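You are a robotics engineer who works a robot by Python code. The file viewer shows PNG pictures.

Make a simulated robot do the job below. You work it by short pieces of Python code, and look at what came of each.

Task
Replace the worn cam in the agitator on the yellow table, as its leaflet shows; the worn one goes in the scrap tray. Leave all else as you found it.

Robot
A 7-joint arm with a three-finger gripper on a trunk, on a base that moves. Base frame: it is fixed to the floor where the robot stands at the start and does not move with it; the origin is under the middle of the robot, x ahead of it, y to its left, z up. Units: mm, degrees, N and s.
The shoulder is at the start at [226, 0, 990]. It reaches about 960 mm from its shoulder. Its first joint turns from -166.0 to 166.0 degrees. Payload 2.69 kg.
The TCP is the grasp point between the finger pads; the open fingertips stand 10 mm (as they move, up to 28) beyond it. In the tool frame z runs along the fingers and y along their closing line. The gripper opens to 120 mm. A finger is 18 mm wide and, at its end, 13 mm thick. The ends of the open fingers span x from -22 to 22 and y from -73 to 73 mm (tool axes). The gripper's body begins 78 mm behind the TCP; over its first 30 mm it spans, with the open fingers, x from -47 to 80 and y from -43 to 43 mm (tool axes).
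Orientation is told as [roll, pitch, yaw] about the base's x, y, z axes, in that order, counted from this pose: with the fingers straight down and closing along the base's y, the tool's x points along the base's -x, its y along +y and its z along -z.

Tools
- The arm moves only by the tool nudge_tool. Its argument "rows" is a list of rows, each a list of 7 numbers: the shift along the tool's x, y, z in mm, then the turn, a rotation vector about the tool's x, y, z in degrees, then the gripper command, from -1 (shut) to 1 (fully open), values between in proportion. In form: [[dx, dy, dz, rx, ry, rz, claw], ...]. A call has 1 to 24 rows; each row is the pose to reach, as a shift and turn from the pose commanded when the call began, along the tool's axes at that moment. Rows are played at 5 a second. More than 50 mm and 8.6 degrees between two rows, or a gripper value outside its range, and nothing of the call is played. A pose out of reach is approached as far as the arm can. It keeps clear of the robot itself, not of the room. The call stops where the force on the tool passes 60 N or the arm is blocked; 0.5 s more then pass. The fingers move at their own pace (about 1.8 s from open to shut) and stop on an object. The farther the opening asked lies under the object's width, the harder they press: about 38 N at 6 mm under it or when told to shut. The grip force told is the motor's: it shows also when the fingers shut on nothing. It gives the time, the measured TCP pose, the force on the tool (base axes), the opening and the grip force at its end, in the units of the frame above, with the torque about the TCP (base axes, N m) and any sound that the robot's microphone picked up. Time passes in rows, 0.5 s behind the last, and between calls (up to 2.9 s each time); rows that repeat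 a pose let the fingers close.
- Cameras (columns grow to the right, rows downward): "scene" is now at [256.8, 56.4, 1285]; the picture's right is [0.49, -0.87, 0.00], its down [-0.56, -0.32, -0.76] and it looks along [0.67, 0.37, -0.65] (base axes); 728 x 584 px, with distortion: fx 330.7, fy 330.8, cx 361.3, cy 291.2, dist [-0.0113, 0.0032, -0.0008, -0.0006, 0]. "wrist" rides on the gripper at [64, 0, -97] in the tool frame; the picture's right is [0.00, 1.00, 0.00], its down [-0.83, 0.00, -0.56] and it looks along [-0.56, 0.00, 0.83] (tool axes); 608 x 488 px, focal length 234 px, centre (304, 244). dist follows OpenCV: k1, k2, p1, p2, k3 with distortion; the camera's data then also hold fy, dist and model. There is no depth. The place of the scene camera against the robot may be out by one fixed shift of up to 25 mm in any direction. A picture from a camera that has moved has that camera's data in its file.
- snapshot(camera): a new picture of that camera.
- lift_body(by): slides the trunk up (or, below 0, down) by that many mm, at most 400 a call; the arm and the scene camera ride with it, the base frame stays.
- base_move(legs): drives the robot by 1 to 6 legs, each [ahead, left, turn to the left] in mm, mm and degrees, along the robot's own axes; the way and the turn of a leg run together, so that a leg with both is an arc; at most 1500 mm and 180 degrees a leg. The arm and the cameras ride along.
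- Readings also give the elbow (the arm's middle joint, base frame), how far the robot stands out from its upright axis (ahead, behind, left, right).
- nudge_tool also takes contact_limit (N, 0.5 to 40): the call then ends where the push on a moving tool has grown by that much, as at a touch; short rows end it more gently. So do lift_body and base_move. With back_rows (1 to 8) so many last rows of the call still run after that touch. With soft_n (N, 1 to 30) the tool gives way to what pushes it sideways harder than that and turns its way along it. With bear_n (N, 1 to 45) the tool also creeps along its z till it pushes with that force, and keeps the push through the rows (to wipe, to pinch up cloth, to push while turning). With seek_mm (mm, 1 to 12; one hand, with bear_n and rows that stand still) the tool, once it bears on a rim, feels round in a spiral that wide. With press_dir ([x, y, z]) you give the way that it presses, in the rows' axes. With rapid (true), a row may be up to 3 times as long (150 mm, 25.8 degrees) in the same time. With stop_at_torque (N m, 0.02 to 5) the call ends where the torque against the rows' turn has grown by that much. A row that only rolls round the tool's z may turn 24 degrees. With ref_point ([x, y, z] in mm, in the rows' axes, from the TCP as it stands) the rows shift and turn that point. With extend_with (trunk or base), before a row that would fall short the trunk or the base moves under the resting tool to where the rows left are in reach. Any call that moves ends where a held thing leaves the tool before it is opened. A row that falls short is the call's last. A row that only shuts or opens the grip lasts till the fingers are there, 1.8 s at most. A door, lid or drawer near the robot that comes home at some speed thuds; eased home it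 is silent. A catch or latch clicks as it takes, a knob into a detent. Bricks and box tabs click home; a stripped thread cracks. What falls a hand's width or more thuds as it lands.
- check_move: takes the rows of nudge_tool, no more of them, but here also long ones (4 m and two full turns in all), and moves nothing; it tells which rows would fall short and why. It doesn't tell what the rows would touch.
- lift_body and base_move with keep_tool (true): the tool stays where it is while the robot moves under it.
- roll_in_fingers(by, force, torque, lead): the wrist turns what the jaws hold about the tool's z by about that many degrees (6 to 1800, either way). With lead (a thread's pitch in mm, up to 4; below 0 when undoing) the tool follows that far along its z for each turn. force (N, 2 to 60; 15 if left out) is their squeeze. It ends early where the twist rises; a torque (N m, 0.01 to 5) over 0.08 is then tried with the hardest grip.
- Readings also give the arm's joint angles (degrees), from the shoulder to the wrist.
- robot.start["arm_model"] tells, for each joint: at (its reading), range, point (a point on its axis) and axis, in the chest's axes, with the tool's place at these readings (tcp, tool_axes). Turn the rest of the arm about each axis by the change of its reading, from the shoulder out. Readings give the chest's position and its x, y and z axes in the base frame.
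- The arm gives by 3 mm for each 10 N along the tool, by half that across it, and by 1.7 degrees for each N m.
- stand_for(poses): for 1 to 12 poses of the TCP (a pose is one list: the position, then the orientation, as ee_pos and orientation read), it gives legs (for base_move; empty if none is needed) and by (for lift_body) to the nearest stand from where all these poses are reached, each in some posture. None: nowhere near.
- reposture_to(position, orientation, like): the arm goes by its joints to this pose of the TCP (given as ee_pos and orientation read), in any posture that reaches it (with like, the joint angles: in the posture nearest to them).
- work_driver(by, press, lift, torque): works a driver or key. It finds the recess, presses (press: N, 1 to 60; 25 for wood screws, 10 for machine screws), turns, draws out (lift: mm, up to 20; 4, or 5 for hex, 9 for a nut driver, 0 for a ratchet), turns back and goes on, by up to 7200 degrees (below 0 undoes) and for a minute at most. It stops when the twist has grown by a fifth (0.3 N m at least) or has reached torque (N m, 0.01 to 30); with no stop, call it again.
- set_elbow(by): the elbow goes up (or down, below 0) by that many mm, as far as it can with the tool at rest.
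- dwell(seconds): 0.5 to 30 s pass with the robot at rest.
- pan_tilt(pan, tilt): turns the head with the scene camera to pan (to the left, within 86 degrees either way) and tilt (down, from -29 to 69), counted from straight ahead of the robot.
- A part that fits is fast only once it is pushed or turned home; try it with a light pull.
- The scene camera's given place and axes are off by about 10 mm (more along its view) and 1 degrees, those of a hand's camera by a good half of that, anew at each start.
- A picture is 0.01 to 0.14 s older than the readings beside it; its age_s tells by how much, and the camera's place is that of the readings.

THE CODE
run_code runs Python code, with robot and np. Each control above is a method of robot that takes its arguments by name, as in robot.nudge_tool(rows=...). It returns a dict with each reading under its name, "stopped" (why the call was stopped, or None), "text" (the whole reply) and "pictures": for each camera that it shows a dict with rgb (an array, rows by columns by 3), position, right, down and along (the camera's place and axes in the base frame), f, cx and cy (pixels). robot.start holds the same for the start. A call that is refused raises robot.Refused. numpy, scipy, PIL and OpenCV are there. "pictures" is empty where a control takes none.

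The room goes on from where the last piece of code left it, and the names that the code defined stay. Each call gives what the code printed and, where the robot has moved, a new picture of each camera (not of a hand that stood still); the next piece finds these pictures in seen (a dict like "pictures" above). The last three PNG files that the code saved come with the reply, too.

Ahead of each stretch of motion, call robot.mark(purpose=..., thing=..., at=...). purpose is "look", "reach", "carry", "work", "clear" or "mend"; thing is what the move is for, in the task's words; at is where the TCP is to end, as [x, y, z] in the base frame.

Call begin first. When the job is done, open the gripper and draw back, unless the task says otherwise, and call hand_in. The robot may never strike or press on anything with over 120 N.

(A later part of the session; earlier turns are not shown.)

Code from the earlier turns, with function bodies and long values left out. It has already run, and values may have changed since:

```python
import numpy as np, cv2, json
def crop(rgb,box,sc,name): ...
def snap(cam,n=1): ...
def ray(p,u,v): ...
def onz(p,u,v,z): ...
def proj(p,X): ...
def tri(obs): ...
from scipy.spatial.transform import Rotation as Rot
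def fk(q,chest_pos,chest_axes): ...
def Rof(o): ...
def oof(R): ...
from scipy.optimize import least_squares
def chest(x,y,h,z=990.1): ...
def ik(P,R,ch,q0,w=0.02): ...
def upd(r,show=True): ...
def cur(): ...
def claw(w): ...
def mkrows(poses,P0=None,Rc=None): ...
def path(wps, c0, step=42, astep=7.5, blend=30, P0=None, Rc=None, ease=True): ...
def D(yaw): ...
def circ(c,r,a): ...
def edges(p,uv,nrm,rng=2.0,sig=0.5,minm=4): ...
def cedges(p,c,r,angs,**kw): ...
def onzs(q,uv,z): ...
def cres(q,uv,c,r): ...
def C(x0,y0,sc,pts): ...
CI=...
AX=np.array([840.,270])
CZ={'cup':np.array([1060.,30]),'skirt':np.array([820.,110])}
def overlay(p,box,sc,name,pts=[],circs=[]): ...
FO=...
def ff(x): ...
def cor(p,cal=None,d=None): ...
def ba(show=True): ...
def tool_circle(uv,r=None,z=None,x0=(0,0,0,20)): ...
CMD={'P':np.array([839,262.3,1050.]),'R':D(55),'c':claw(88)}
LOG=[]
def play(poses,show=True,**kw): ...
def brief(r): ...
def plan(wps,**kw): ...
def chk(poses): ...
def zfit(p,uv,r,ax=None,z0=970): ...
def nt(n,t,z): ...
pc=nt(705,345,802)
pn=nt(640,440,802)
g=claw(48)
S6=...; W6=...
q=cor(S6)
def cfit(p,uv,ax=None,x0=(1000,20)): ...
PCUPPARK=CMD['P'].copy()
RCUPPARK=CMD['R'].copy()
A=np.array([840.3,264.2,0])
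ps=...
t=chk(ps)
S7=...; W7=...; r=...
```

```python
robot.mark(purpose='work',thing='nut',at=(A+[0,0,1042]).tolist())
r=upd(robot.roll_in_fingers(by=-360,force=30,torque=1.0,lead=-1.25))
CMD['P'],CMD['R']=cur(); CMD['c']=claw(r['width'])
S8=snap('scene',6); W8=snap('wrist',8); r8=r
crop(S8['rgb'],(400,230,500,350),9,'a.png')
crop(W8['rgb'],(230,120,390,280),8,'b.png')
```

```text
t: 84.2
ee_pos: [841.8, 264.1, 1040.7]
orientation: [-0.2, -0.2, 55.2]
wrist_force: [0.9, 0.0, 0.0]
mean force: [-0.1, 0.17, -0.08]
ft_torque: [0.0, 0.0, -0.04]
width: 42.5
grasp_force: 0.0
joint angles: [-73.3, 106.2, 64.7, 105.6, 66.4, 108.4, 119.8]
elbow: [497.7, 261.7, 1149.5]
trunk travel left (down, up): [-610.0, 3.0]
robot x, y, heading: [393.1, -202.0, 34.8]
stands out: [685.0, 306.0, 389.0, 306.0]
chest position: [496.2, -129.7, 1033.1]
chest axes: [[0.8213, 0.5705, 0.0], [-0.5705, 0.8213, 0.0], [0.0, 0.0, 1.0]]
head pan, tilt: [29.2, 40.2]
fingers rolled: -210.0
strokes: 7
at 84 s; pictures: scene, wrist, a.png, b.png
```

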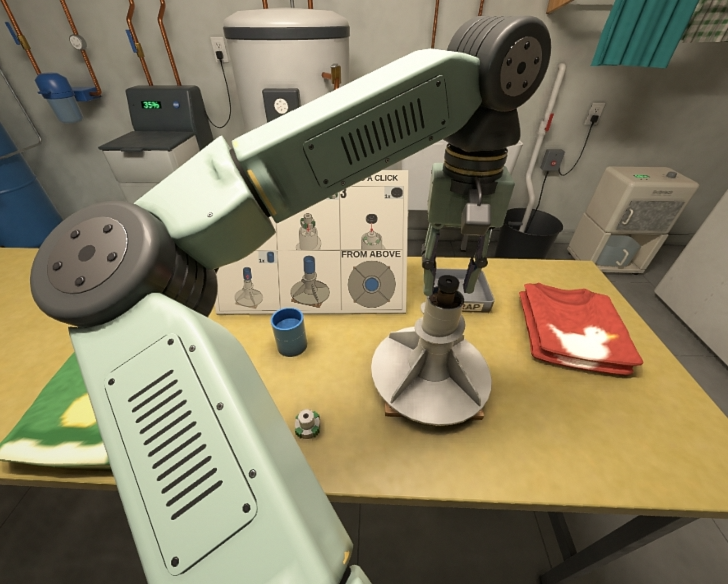

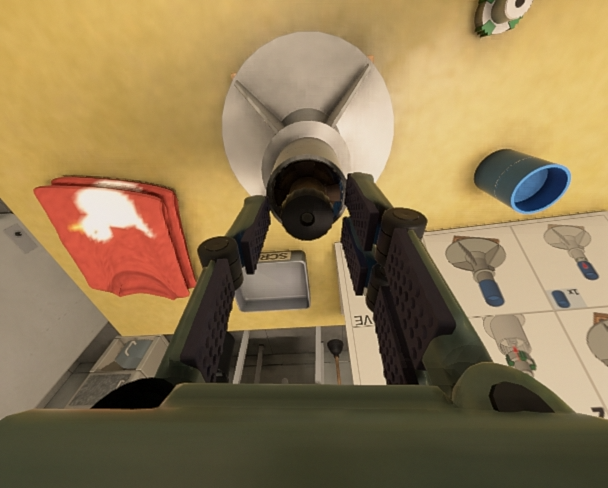

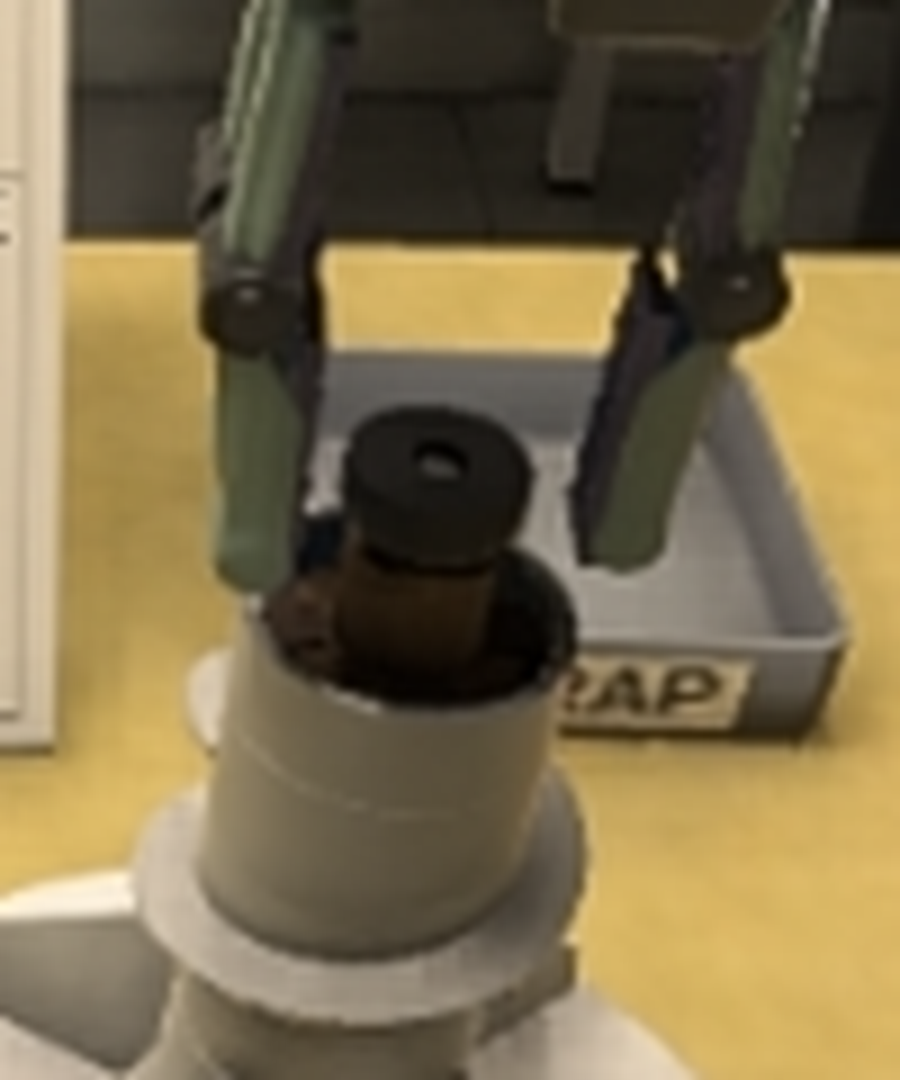

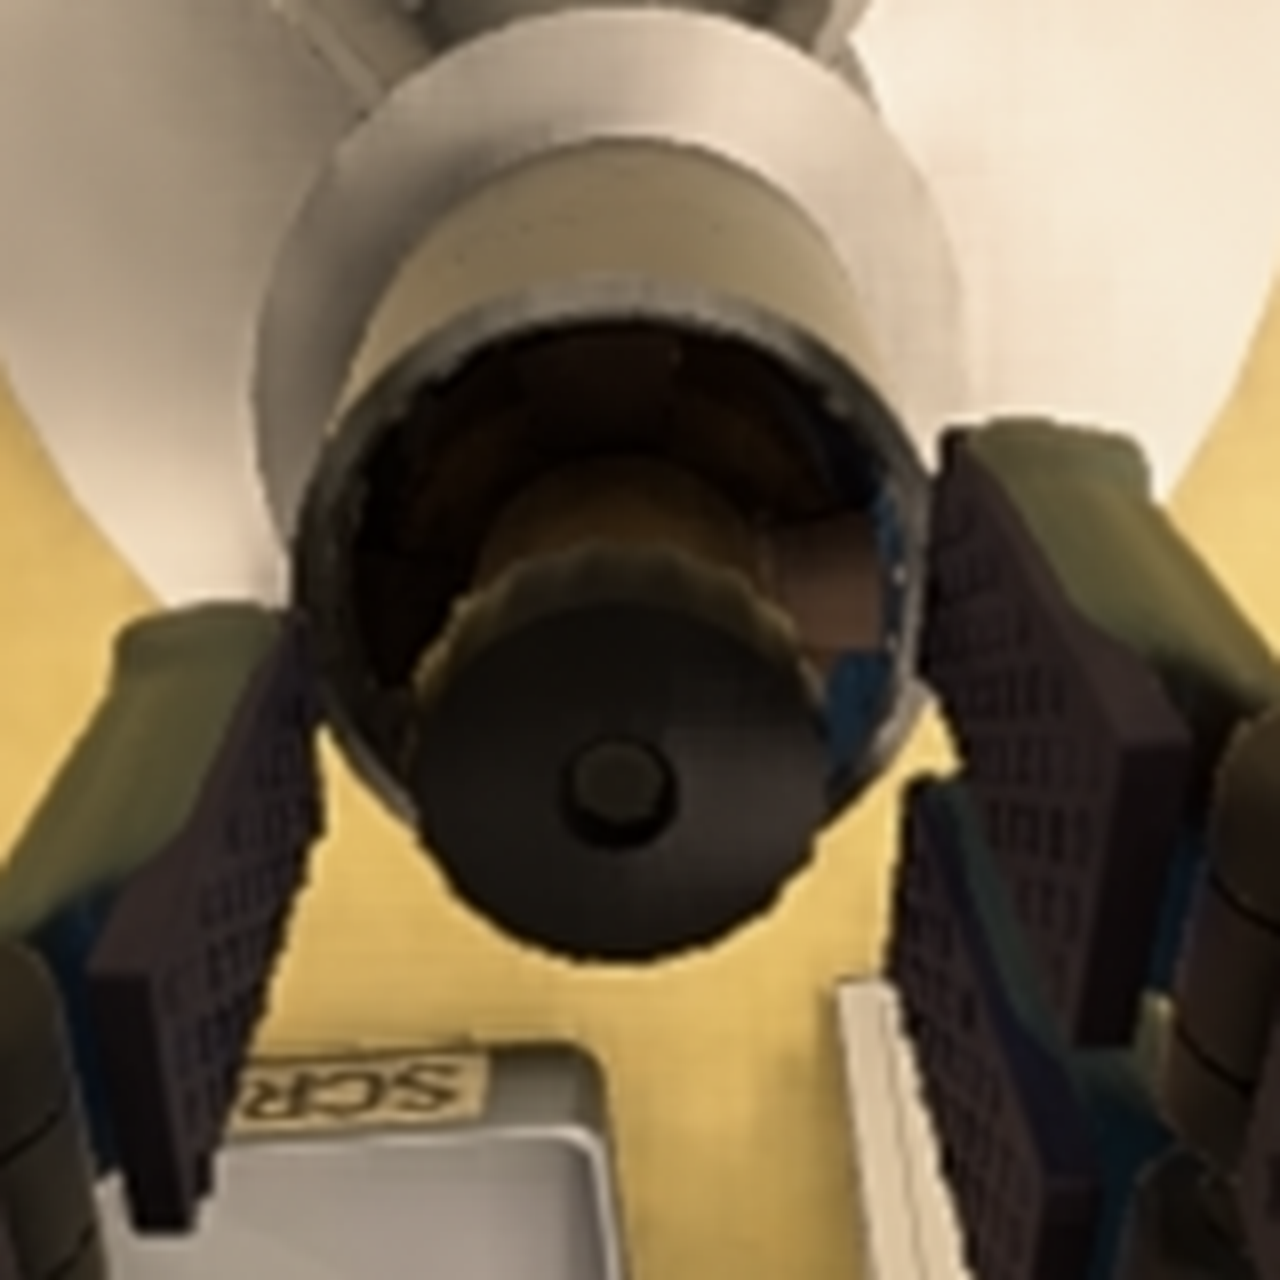

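```python
S8['k']='s';W8['k']='w'
def bright(p,box,sc,name,gam=0.45):
    im=(255*(p['rgb']/255.)**gam).astype(np.uint8); crop(im,box,sc,name)
W8=snap('wrist',16); W8['k']='w'
bright(W7,(260,150,355,245),12,'a.png'); bright(W8,(260,150,355,245),12,'b.png')
for seq in ([-24*i for i in range(1,13)],[12*i for i in range(1,5)]):
    print(robot.check_move(rows=[[0,0,0,0,0,a,CMD['c']] for a in seq])['text'])
```

```text
every row is in reach
every row is in reach
at 84 s; pictures: scene, wrist, a.png, b.png
```

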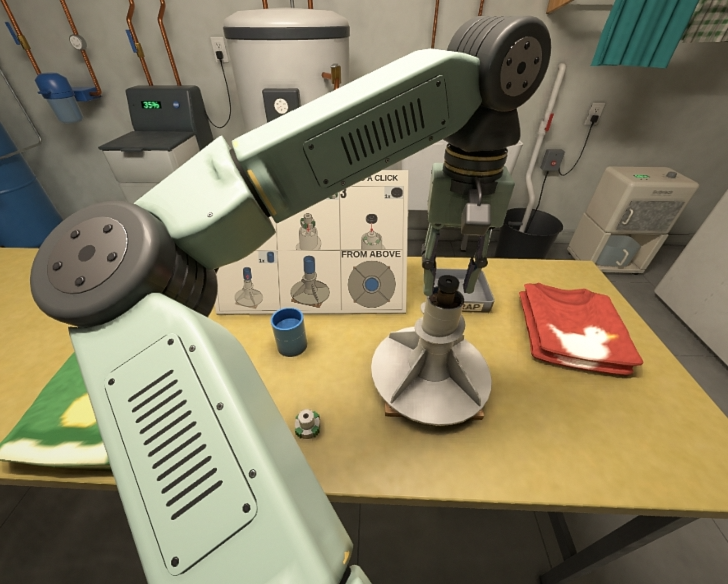

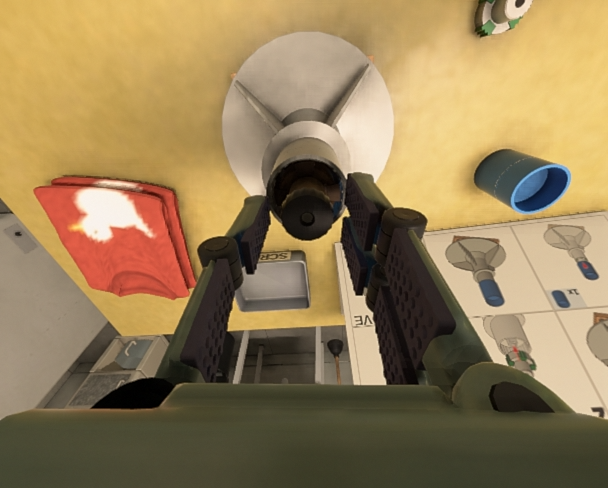

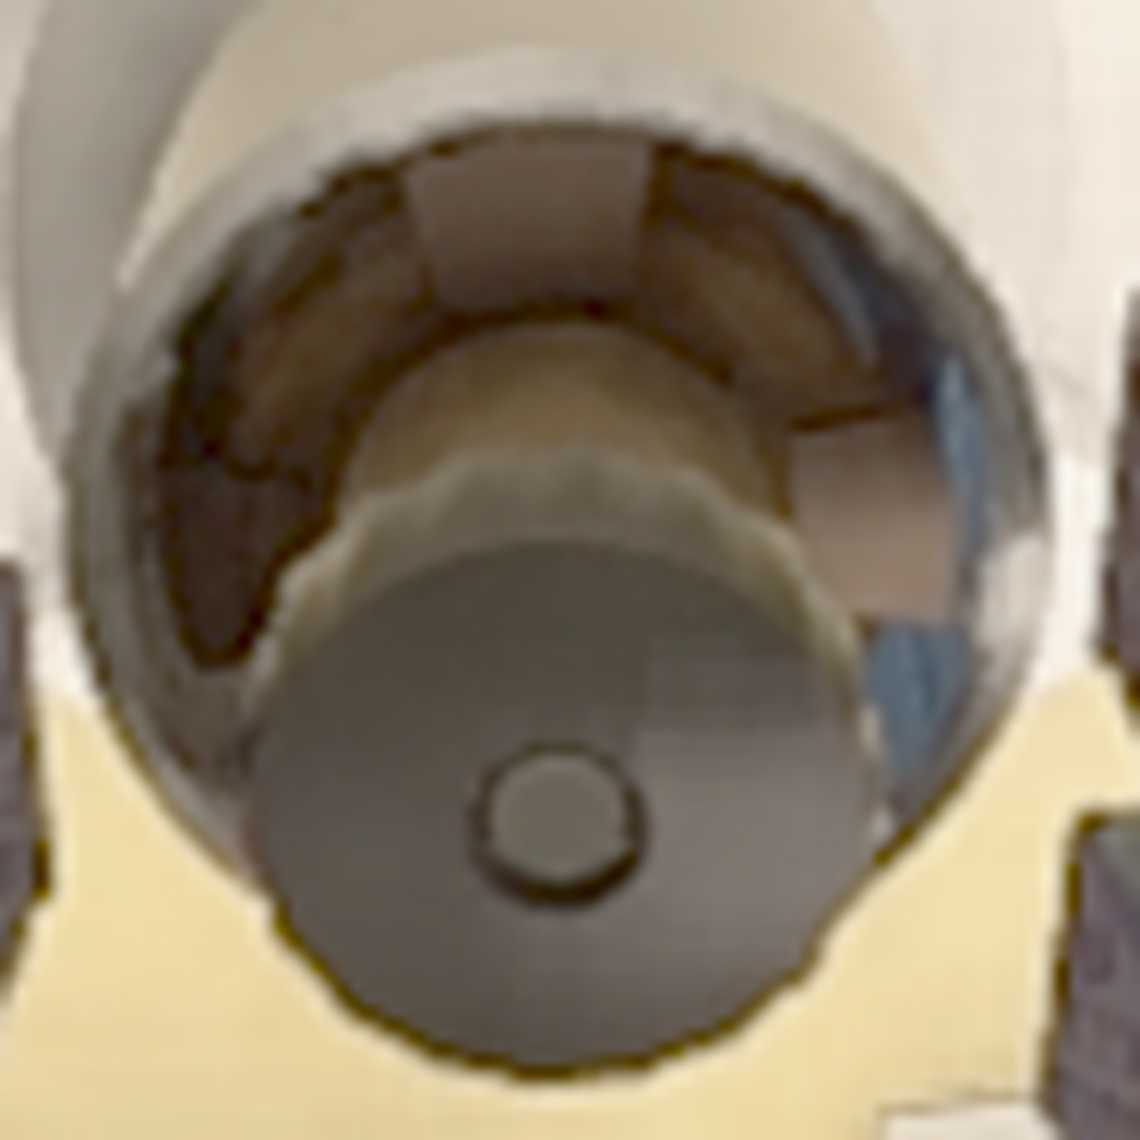

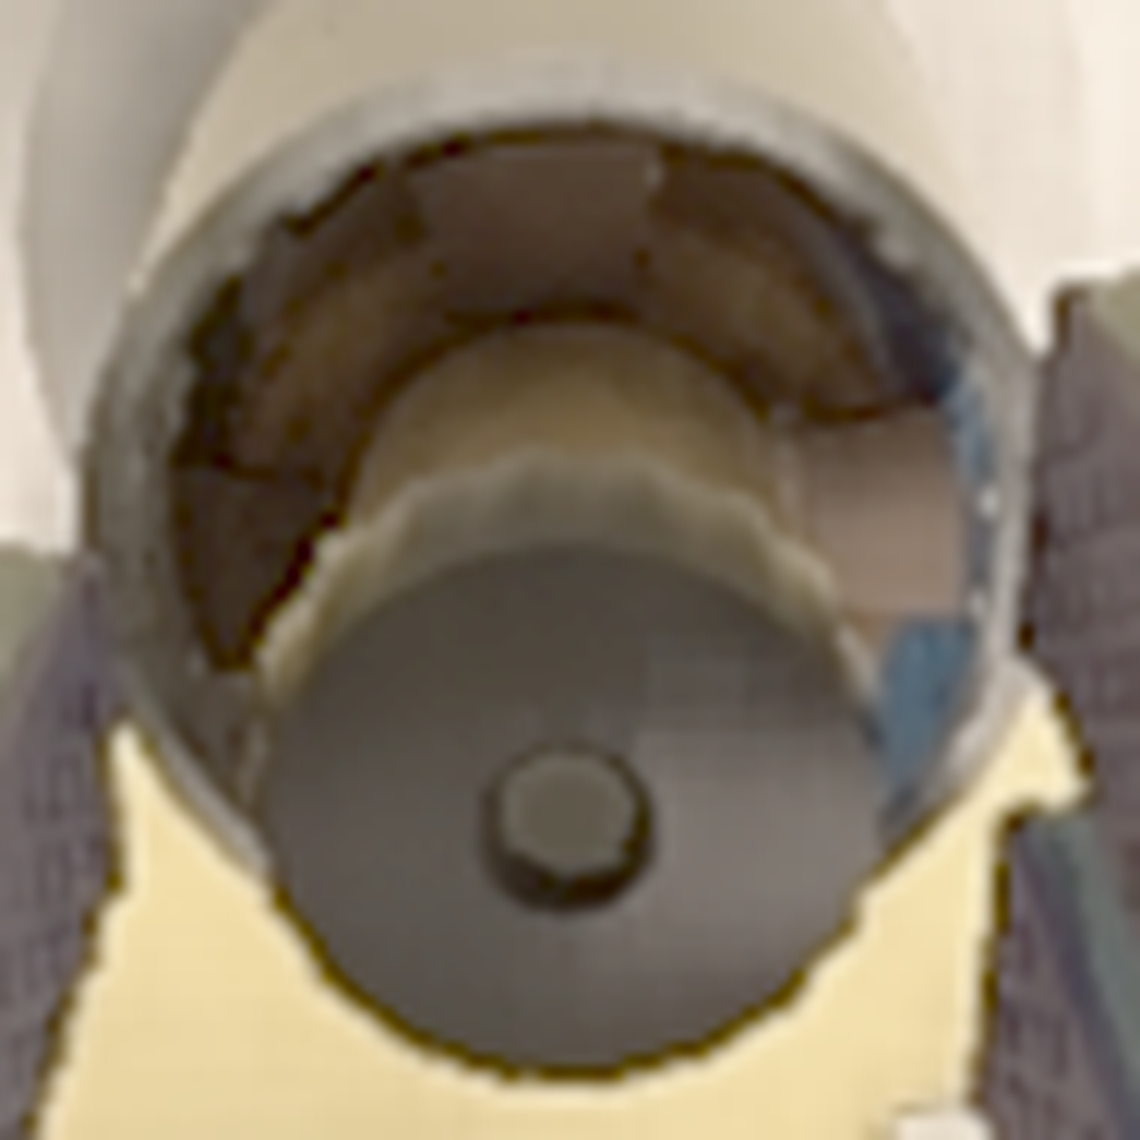

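```python
CMD['P']=np.array([840.3,264.2,1040.7]); CMD['R']=D(55); NUT={'yaw':55.,'turned':-210.}
GN=claw(23); ON=claw(38)
def raw(rows,**kw):
    rows=[[float(x) for x in r_] for r_ in rows]
    r=robot.nudge_tool(rows=rows,**kw); upd(r,False)
    l=rows[-1]
    if r['stopped'] or any(k in kw for k in ('soft_n','bear_n')): CMD['P'],CMD['R']=cur()
    else:
        CMD['P']=CMD['P']+CMD['R']@np.array(l[:3]); CMD['R']=CMD['R']@Rot.from_rotvec(np.radians(l[3:6])).as_matrix()
    CMD['c']=l[6]; LOG.append((CMD['P'].copy(),r)); return r
def ramp(a0,a1,mx=23.8):
    n=1
    while True:
        w=np.ones(n)
        if n>=4: w[0]=.6; w[-1]=.6
        if abs(a1-a0)/w.sum()<=mx: return a0+(a1-a0)*np.cumsum(w)/w.sum()
        n+=1
robot.mark(purpose='work',thing='nut',at=(A+[0,0,1043]).tolist())
rows=[[0,0,0,0,0,0,GN]]+[[0,0,0,0,0,a,GN] for a in ramp(0,-195)]+[[0,0,-2.2,0,0,-195,GN]]*2
r=raw(rows); brief(r); print(r['elbow']); NUT['yaw']+=195; NUT['turned']-=195
S9=snap('scene',4); W9=snap('wrist',8); r9=r
bright(W9,(230,120,390,280),8,'a.png',.6)
```

```text
t: 87.4
ee_pos: [840.2, 263.3, 1042.1]
orientation: [-0.1, -0.1, -109.8]
wrist_force: [-5.1, -2.3, -5.4]
ft_torque: [0.01, -0.04, -0.01]
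width: 28.6
grasp_force: 28.5
joint angles: [-77.2, 115.5, 70.9, 105.4, 59.9, 99.9, -70.8]
joints allow a turn about the tool's z of: [250.0, 0.0]
cmd [ 840.3  264.2 1042.9] [   0.    0. -110.] stopped None

[488.9, 237.0, 1198.0]
at 87 s; pictures: scene, wrist, a.png
```

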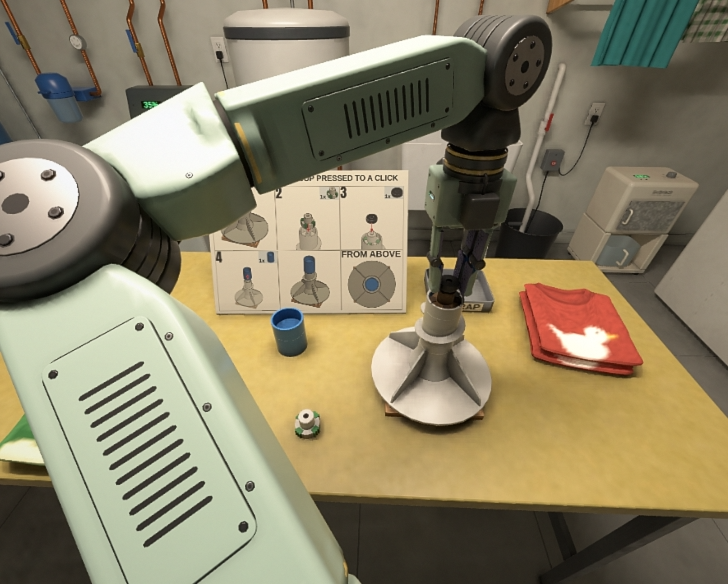

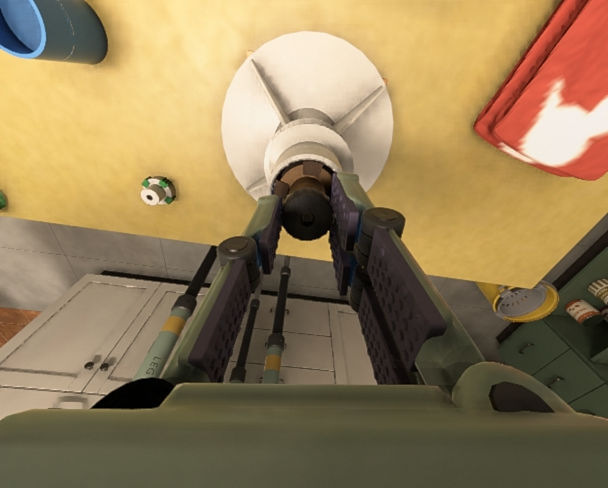

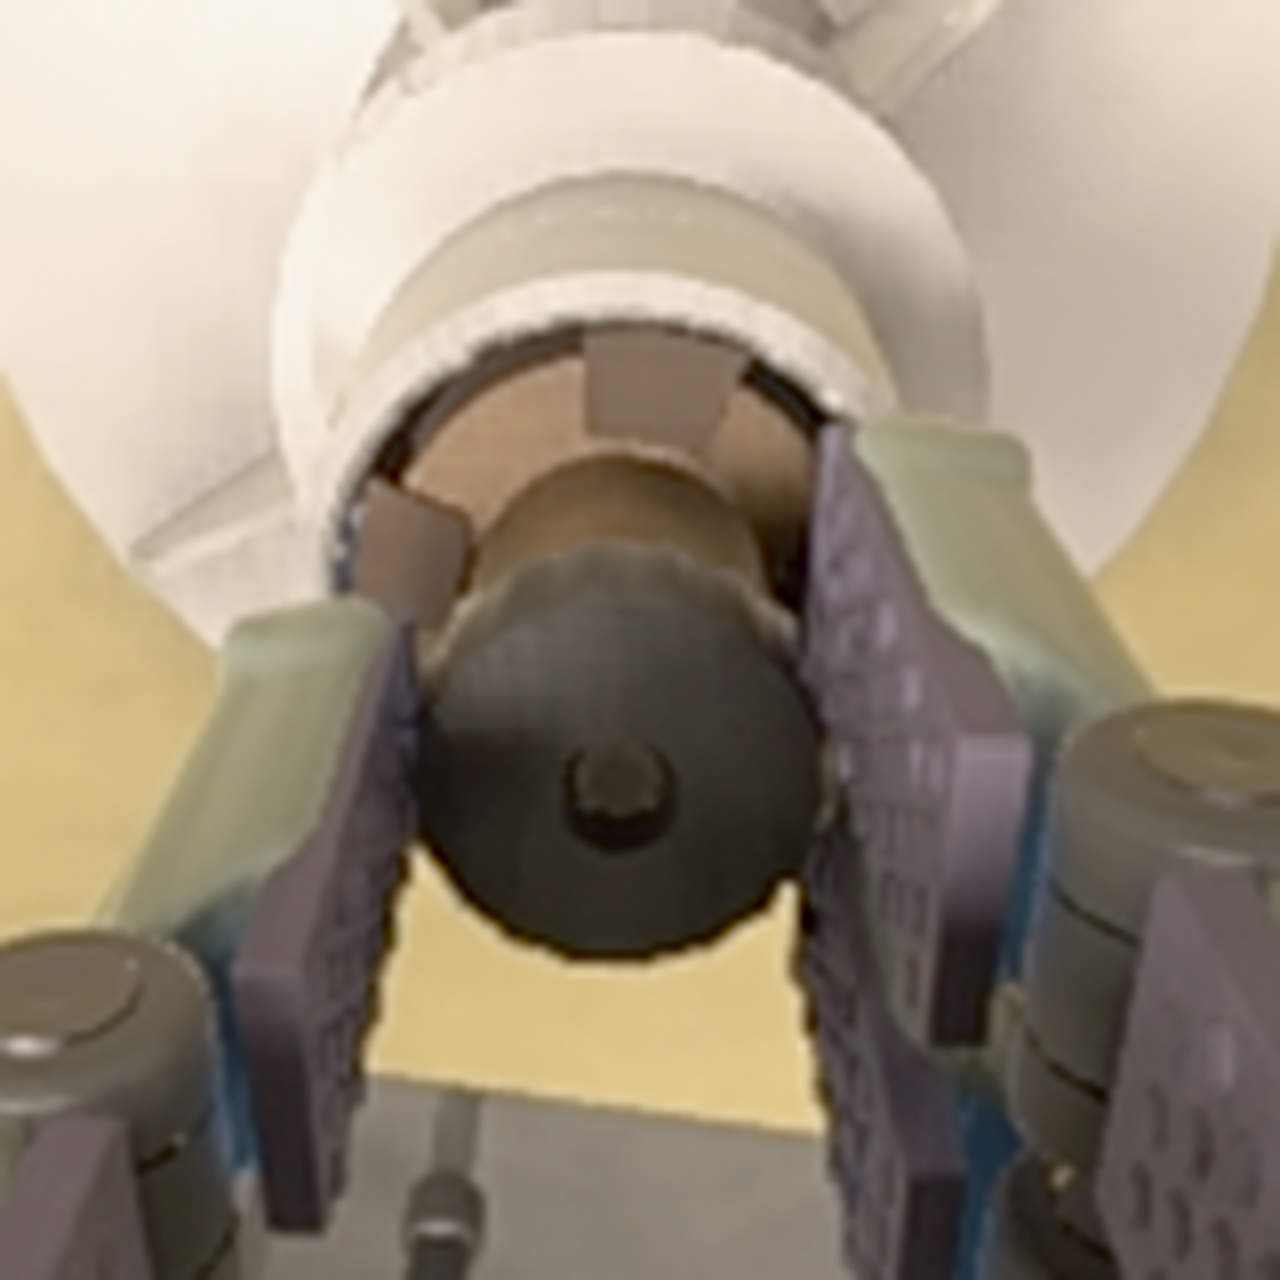

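```python
def undo_cycle(dxy=(0,0),dz=-1.45,span=218):
    d=CMD['R'].T@np.array([dxy[0],dxy[1],dz]); up=d+CMD['R'].T@[0,0,2.2]
    rows=[[0,0,0,0,0,0,ON]]
    bk=ramp(0,span); fw=ramp(span,0)
    rows+=[[*d,0,0,0,ON]]
    rows+=[[*d,0,0,a,ON] for a in bk]+[[*d,0,0,span,GN]]+[[*d,0,0,a,GN] for a in fw]+[[*up,0,0,0,GN]]
    r=raw(rows); NUT['turned']-=span
    print(NUT['turned'],'t',r['t'],'cmd z',CMD['P'].round(1),'ee',r['ee_pos'],'F',r['wrist_force'],'w',r['width'],r['grasp_force'],r.get('heard'),r['stopped'])
    return r
robot.mark(purpose='work',thing='nut',at=(A+[0,0,1048]).tolist())
r=undo_cycle((-.5,-.25))
for i in range(2):
    if r['stopped'] or r['wrist_force'][2]>-2.5: break
    r=undo_cycle()
W=snap('wrist',6); bright(W,(230,120,390,280),8,'a.png',.6)
S=snap('scene',4); crop(S['rgb'],(400,230,500,350),9,'b.png')
```

```text
-623.0 t 93.9 cmd z [ 839.8  264.  1043.6] ee [841.7, 264.4, 1042.4] F [-0.6, 0.0, -2.0] w 28.6 27.6 None None
at 94 s; pictures: scene, wrist, a.png, b.png
```

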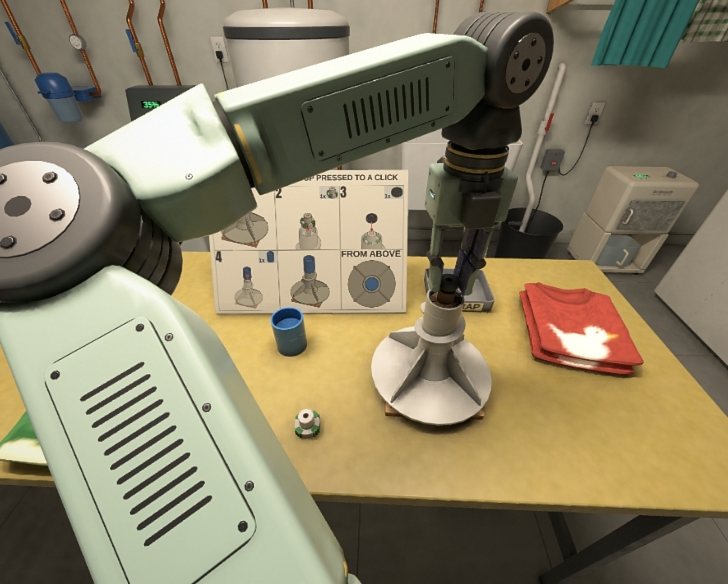

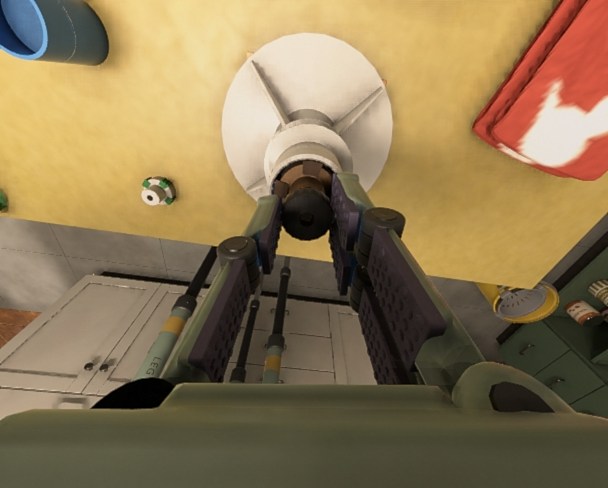

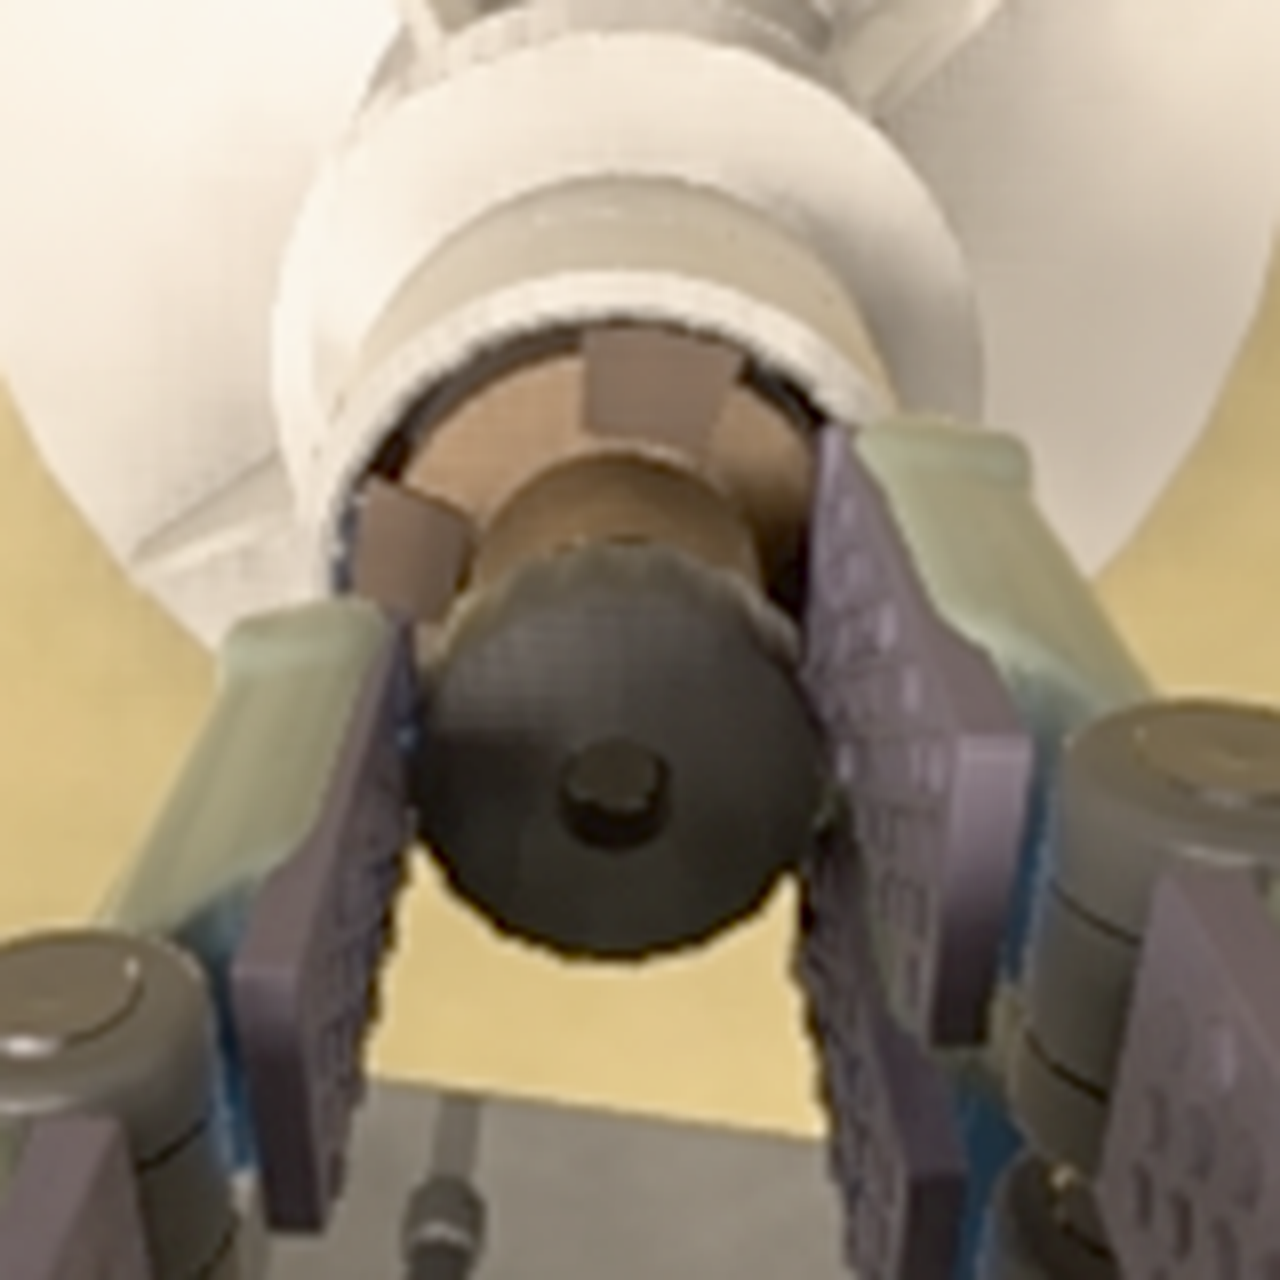

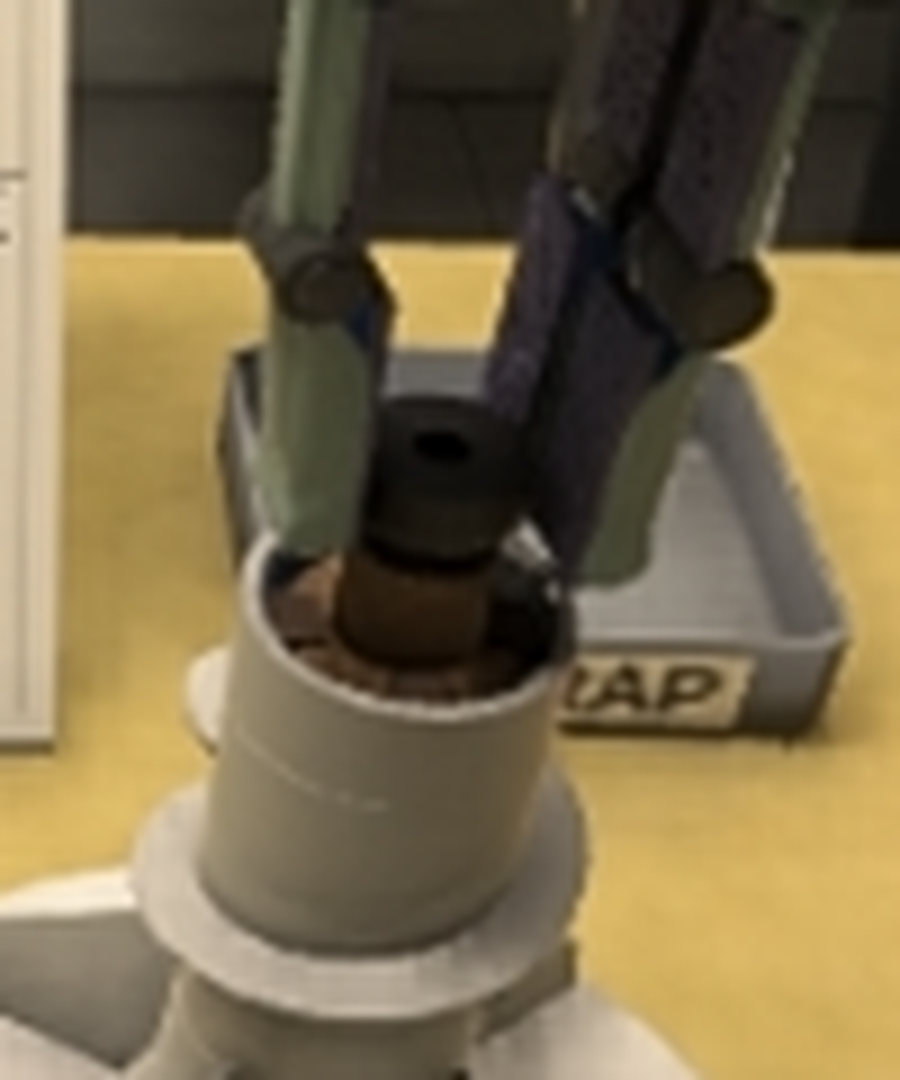

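```python
r=raw([[0,0,-1.2,0,0,0,GN],[0,0,-2.5,0,0,0,GN]]); brief(r)
```

```text
t: 94.5
ee_pos: [841.7, 264.4, 1042.4]
orientation: [-0.1, 0.0, -109.8]
wrist_force: [-1.3, -0.8, -10.4]
ft_torque: [0.13, 0.27, 0.01]
width: 28.6
grasp_force: 28.4
joint angles: [-77.1, 115.1, 70.3, 105.5, 60.2, 100.5, -71.0]
joints allow a turn about the tool's z of: [250.0, 0.0]
cmd [ 839.8  264.  1046.2] [   0.    0. -110.] stopped None
at 95 s; pictures: scene, wrist
```

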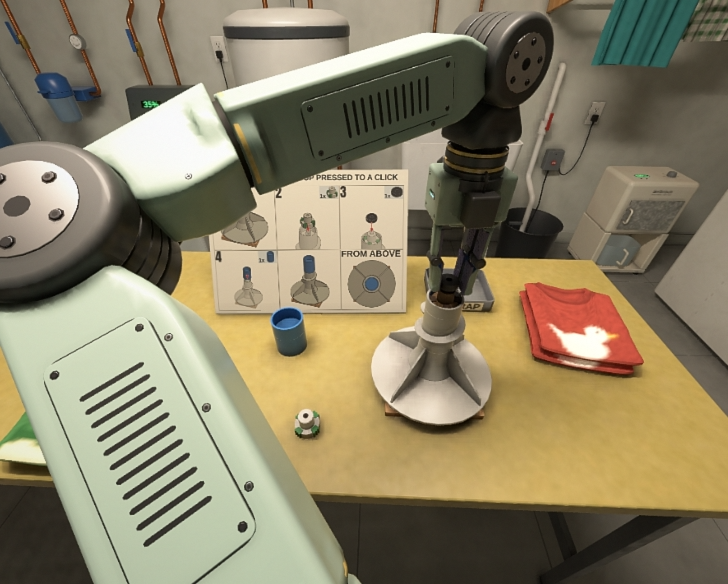

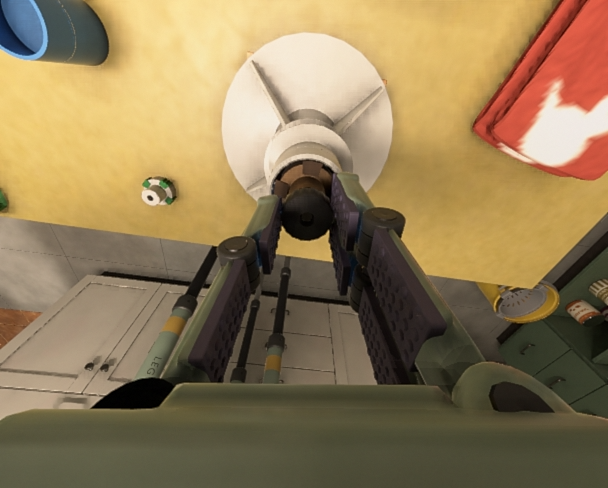

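```python
def undo_cycle(dz=-2.45,span=218,pull=3.2):
    d=CMD['R'].T@np.array([0,0,dz]); up=d+CMD['R'].T@[0,0,pull]
    bk=ramp(0,span); fw=ramp(span,0)
    rows=[[*d,0,0,0,GN],[*d,0,0,0,ON]]+[[*d,0,0,a,ON] for a in bk]+[[*d,0,0,span,GN]]+[[*d,0,0,a,GN] for a in fw]+[[*up,0,0,0,GN]]
    r=raw(rows); NUT['turned']-=span
    print(NUT['turned'],'t',r['t'],'cmd z',CMD['P'].round(1),'ee',r['ee_pos'],'F',r['wrist_force'],'w',r['width'],r['grasp_force'],r.get('heard'),r['stopped'])
    return r
r=undo_cycle(-4.0)
for i in range(3):
    if r['stopped'] or r['wrist_force'][2]>-2.5: break
    r=undo_cycle()
W=snap('wrist',6); bright(W,(230,120,390,280),8,'a.png',.6)
S=snap('scene',4); crop(S['rgb'],(400,230,500,350),9,'b.png')
```

```text
-841.0 t 100.6 cmd z [ 839.8  264.  1045.4] ee [841.4, 264.6, 1042.9] F [-2.7, -0.1, -5.9] w 28.6 28.3 None None
-1059.0 t 106.7 cmd z [ 839.8  264.  1046.1] ee [842.2, 265.7, 1044.5] F [-1.2, -0.7, -3.9] w 28.6 31.6 None None
-1277.0 t 112.6 cmd z [ 839.8  264.  1046.9] ee [841.5, 264.0, 1044.4] F [-0.8, 0.5, -6.9] w 28.6 28.8 None None
-1495.0 t 118.9 cmd z [ 839.8  264.  1047.6] ee [840.7, 265.1, 1048.5] F [-0.2, 0.9, 0.4] w 28.6 31.7 None None
at 119 s; pictures: scene, wrist, a.png, b.png
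```

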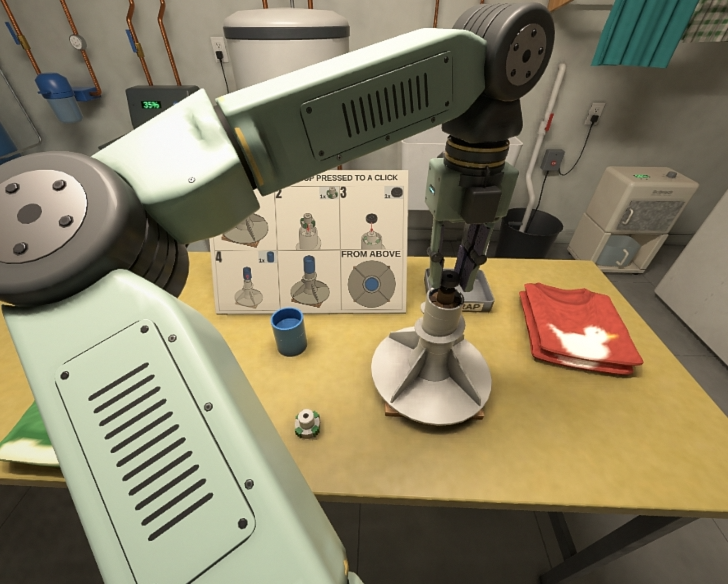

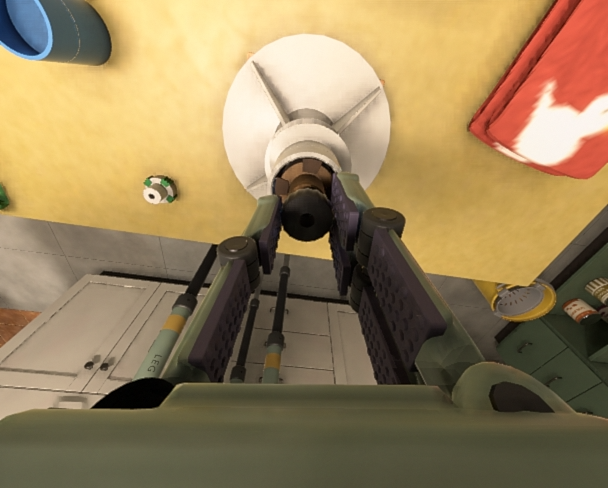

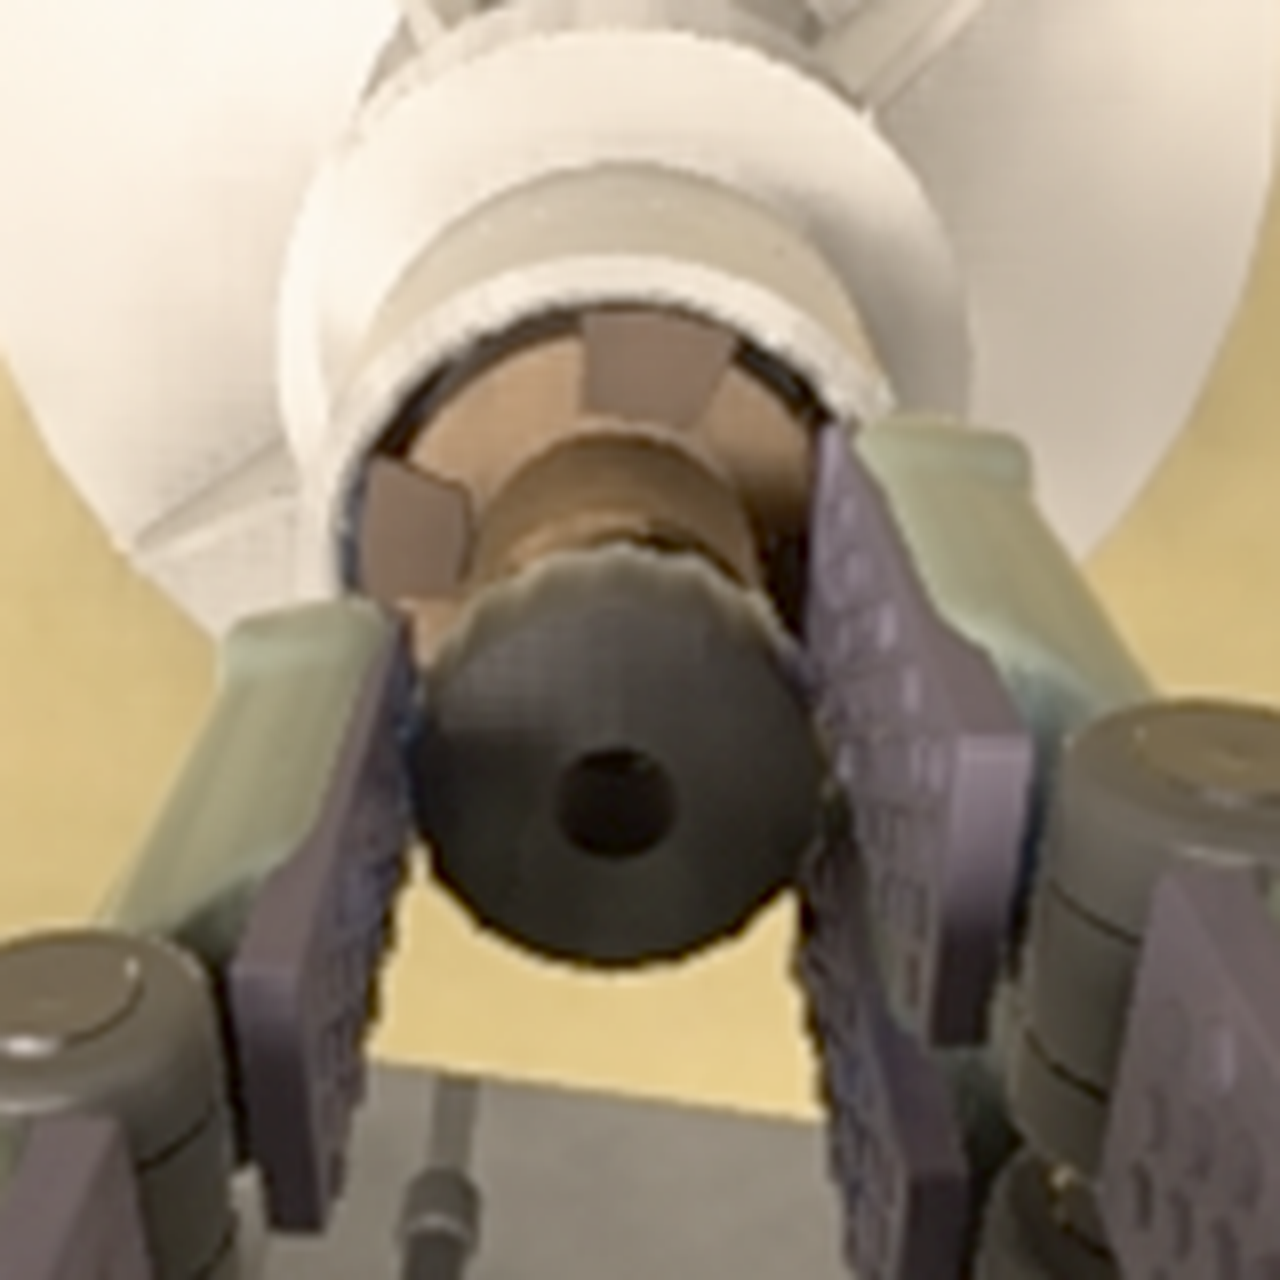

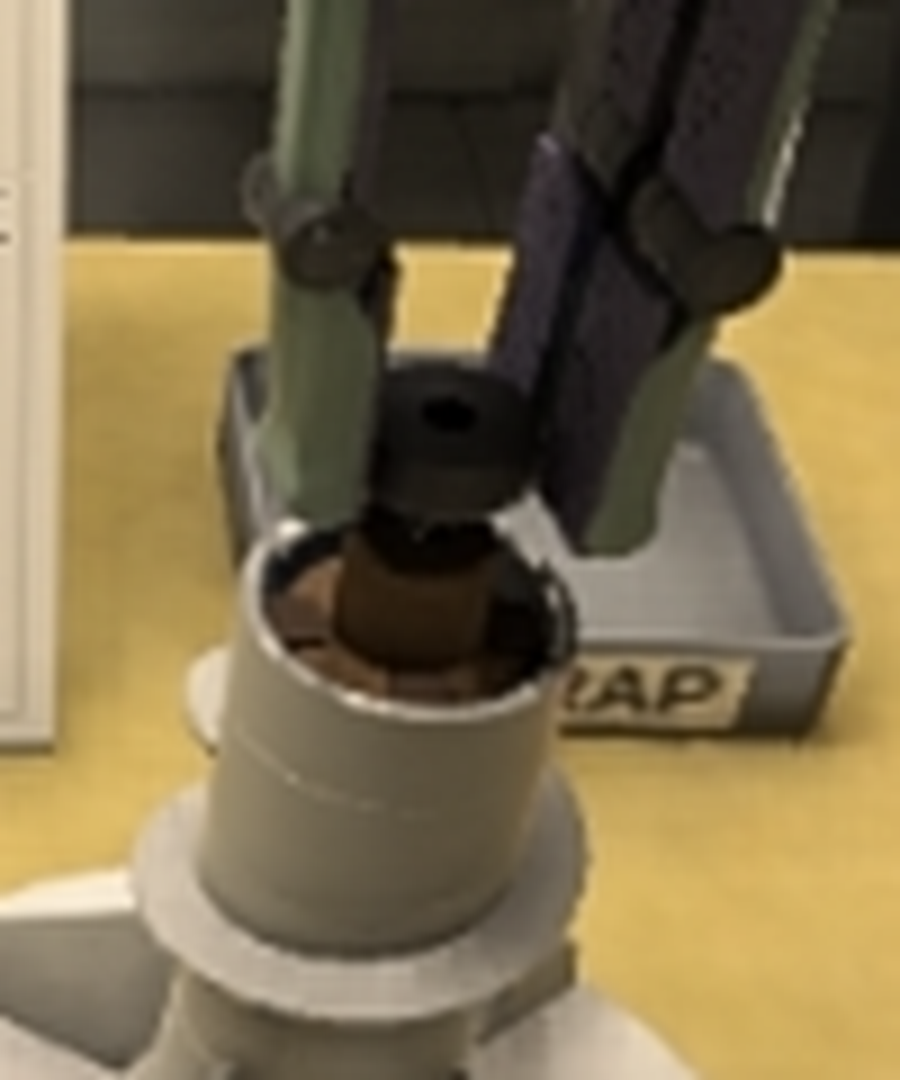

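```python
W10=snap('wrist',8); W10['k']='w'; PNUTFREE=CMD['P'].copy()
P0=CMD['P'].copy()
ps=plan([(P0+[0,0,26],D(250),GN),(P0*.5+np.array([pn[0],pn[1],1050])*.5,D(222),GN),((pn[0],pn[1],915),D(165),GN),((pn[0],pn[1],840),D(150),GN)],step=36,astep=8.2,blend=13)
print(np.array([p[0] for p in ps]).round())
t=chk(ps)
if 'every row' in t:
    robot.mark(purpose='carry',thing='nut',at=[pn[0],pn[1],829])
    r=play(ps)
    r=play([(np.array([pn[0],pn[1],z]),D(150),GN) for z in (836,833,831,829,827,825,823)],contact_limit=3)
    S11=snap('scene',6); W11=snap('wrist',6); r11=r
    crop(S11['rgb'],(400,230,500,350),9,'a.png')
    bright(W11,(230,120,390,280),6,'b.png',.7)
```

```text
[[ 840.  264. 1062.]
 [ 830.  270. 1070.]
 [ 808.  282. 1063.]
 [ 787.  294. 1056.]
 [ 767.  306. 1047.]
 [ 756.  312. 1029.]
 [ 746.  318. 1009.]
 [ 735.  324.  990.]
 [ 725.  331.  971.]
 [ 714.  337.  952.]
 [ 704.  343.  933.]
 [ 695.  348.  911.]
 [ 695.  348.  876.]
 [ 695.  348.  851.]
 [ 695.  348.  840.]]
15 every row is in reach
t: 122.4
ee_pos: [696.3, 347.6, 840.6]
orientation: [-0.2, 0.1, 150.3]
wrist_force: [0.3, 0.7, -0.8]
ft_torque: [0.0, 0.03, 0.01]
width: 28.6
grasp_force: 32.1
joint angles: [-98.1, 93.5, 85.4, 116.8, 84.9, 92.4, 45.5]
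joints allow a turn about the tool's z of: [120.0, -220.0]
cmd [694.6 348.1 840. ] [  0.   0. 150.] stopped None

t: 124.1
ee_pos: [694.5, 348.0, 829.6]
orientation: [-0.2, 0.2, 150.4]
wrist_force: [-0.5, -0.2, 1.2]
ft_torque: [0.03, -0.01, 0.04]
width: 28.6
grasp_force: 32.4
joint angles: [-98.1, 92.8, 86.6, 116.9, 86.0, 91.6, 45.4]
joints allow a turn about the tool's z of: [120.0, -220.0]
stopped in row 6: the force on the tool changed by as much as was asked; the commanded pose now lies on the row's line, as far along as the tool got
cmd [694.5 348.  829.6] [ -0.2   0.2 150.4] stopped stopped in row 6: the force on the tool changed by as much as was asked; the commanded pose now lies on the row's line, as far along as the tool got
at 124 s; pictures: scene, wrist, a.png, b.png
```

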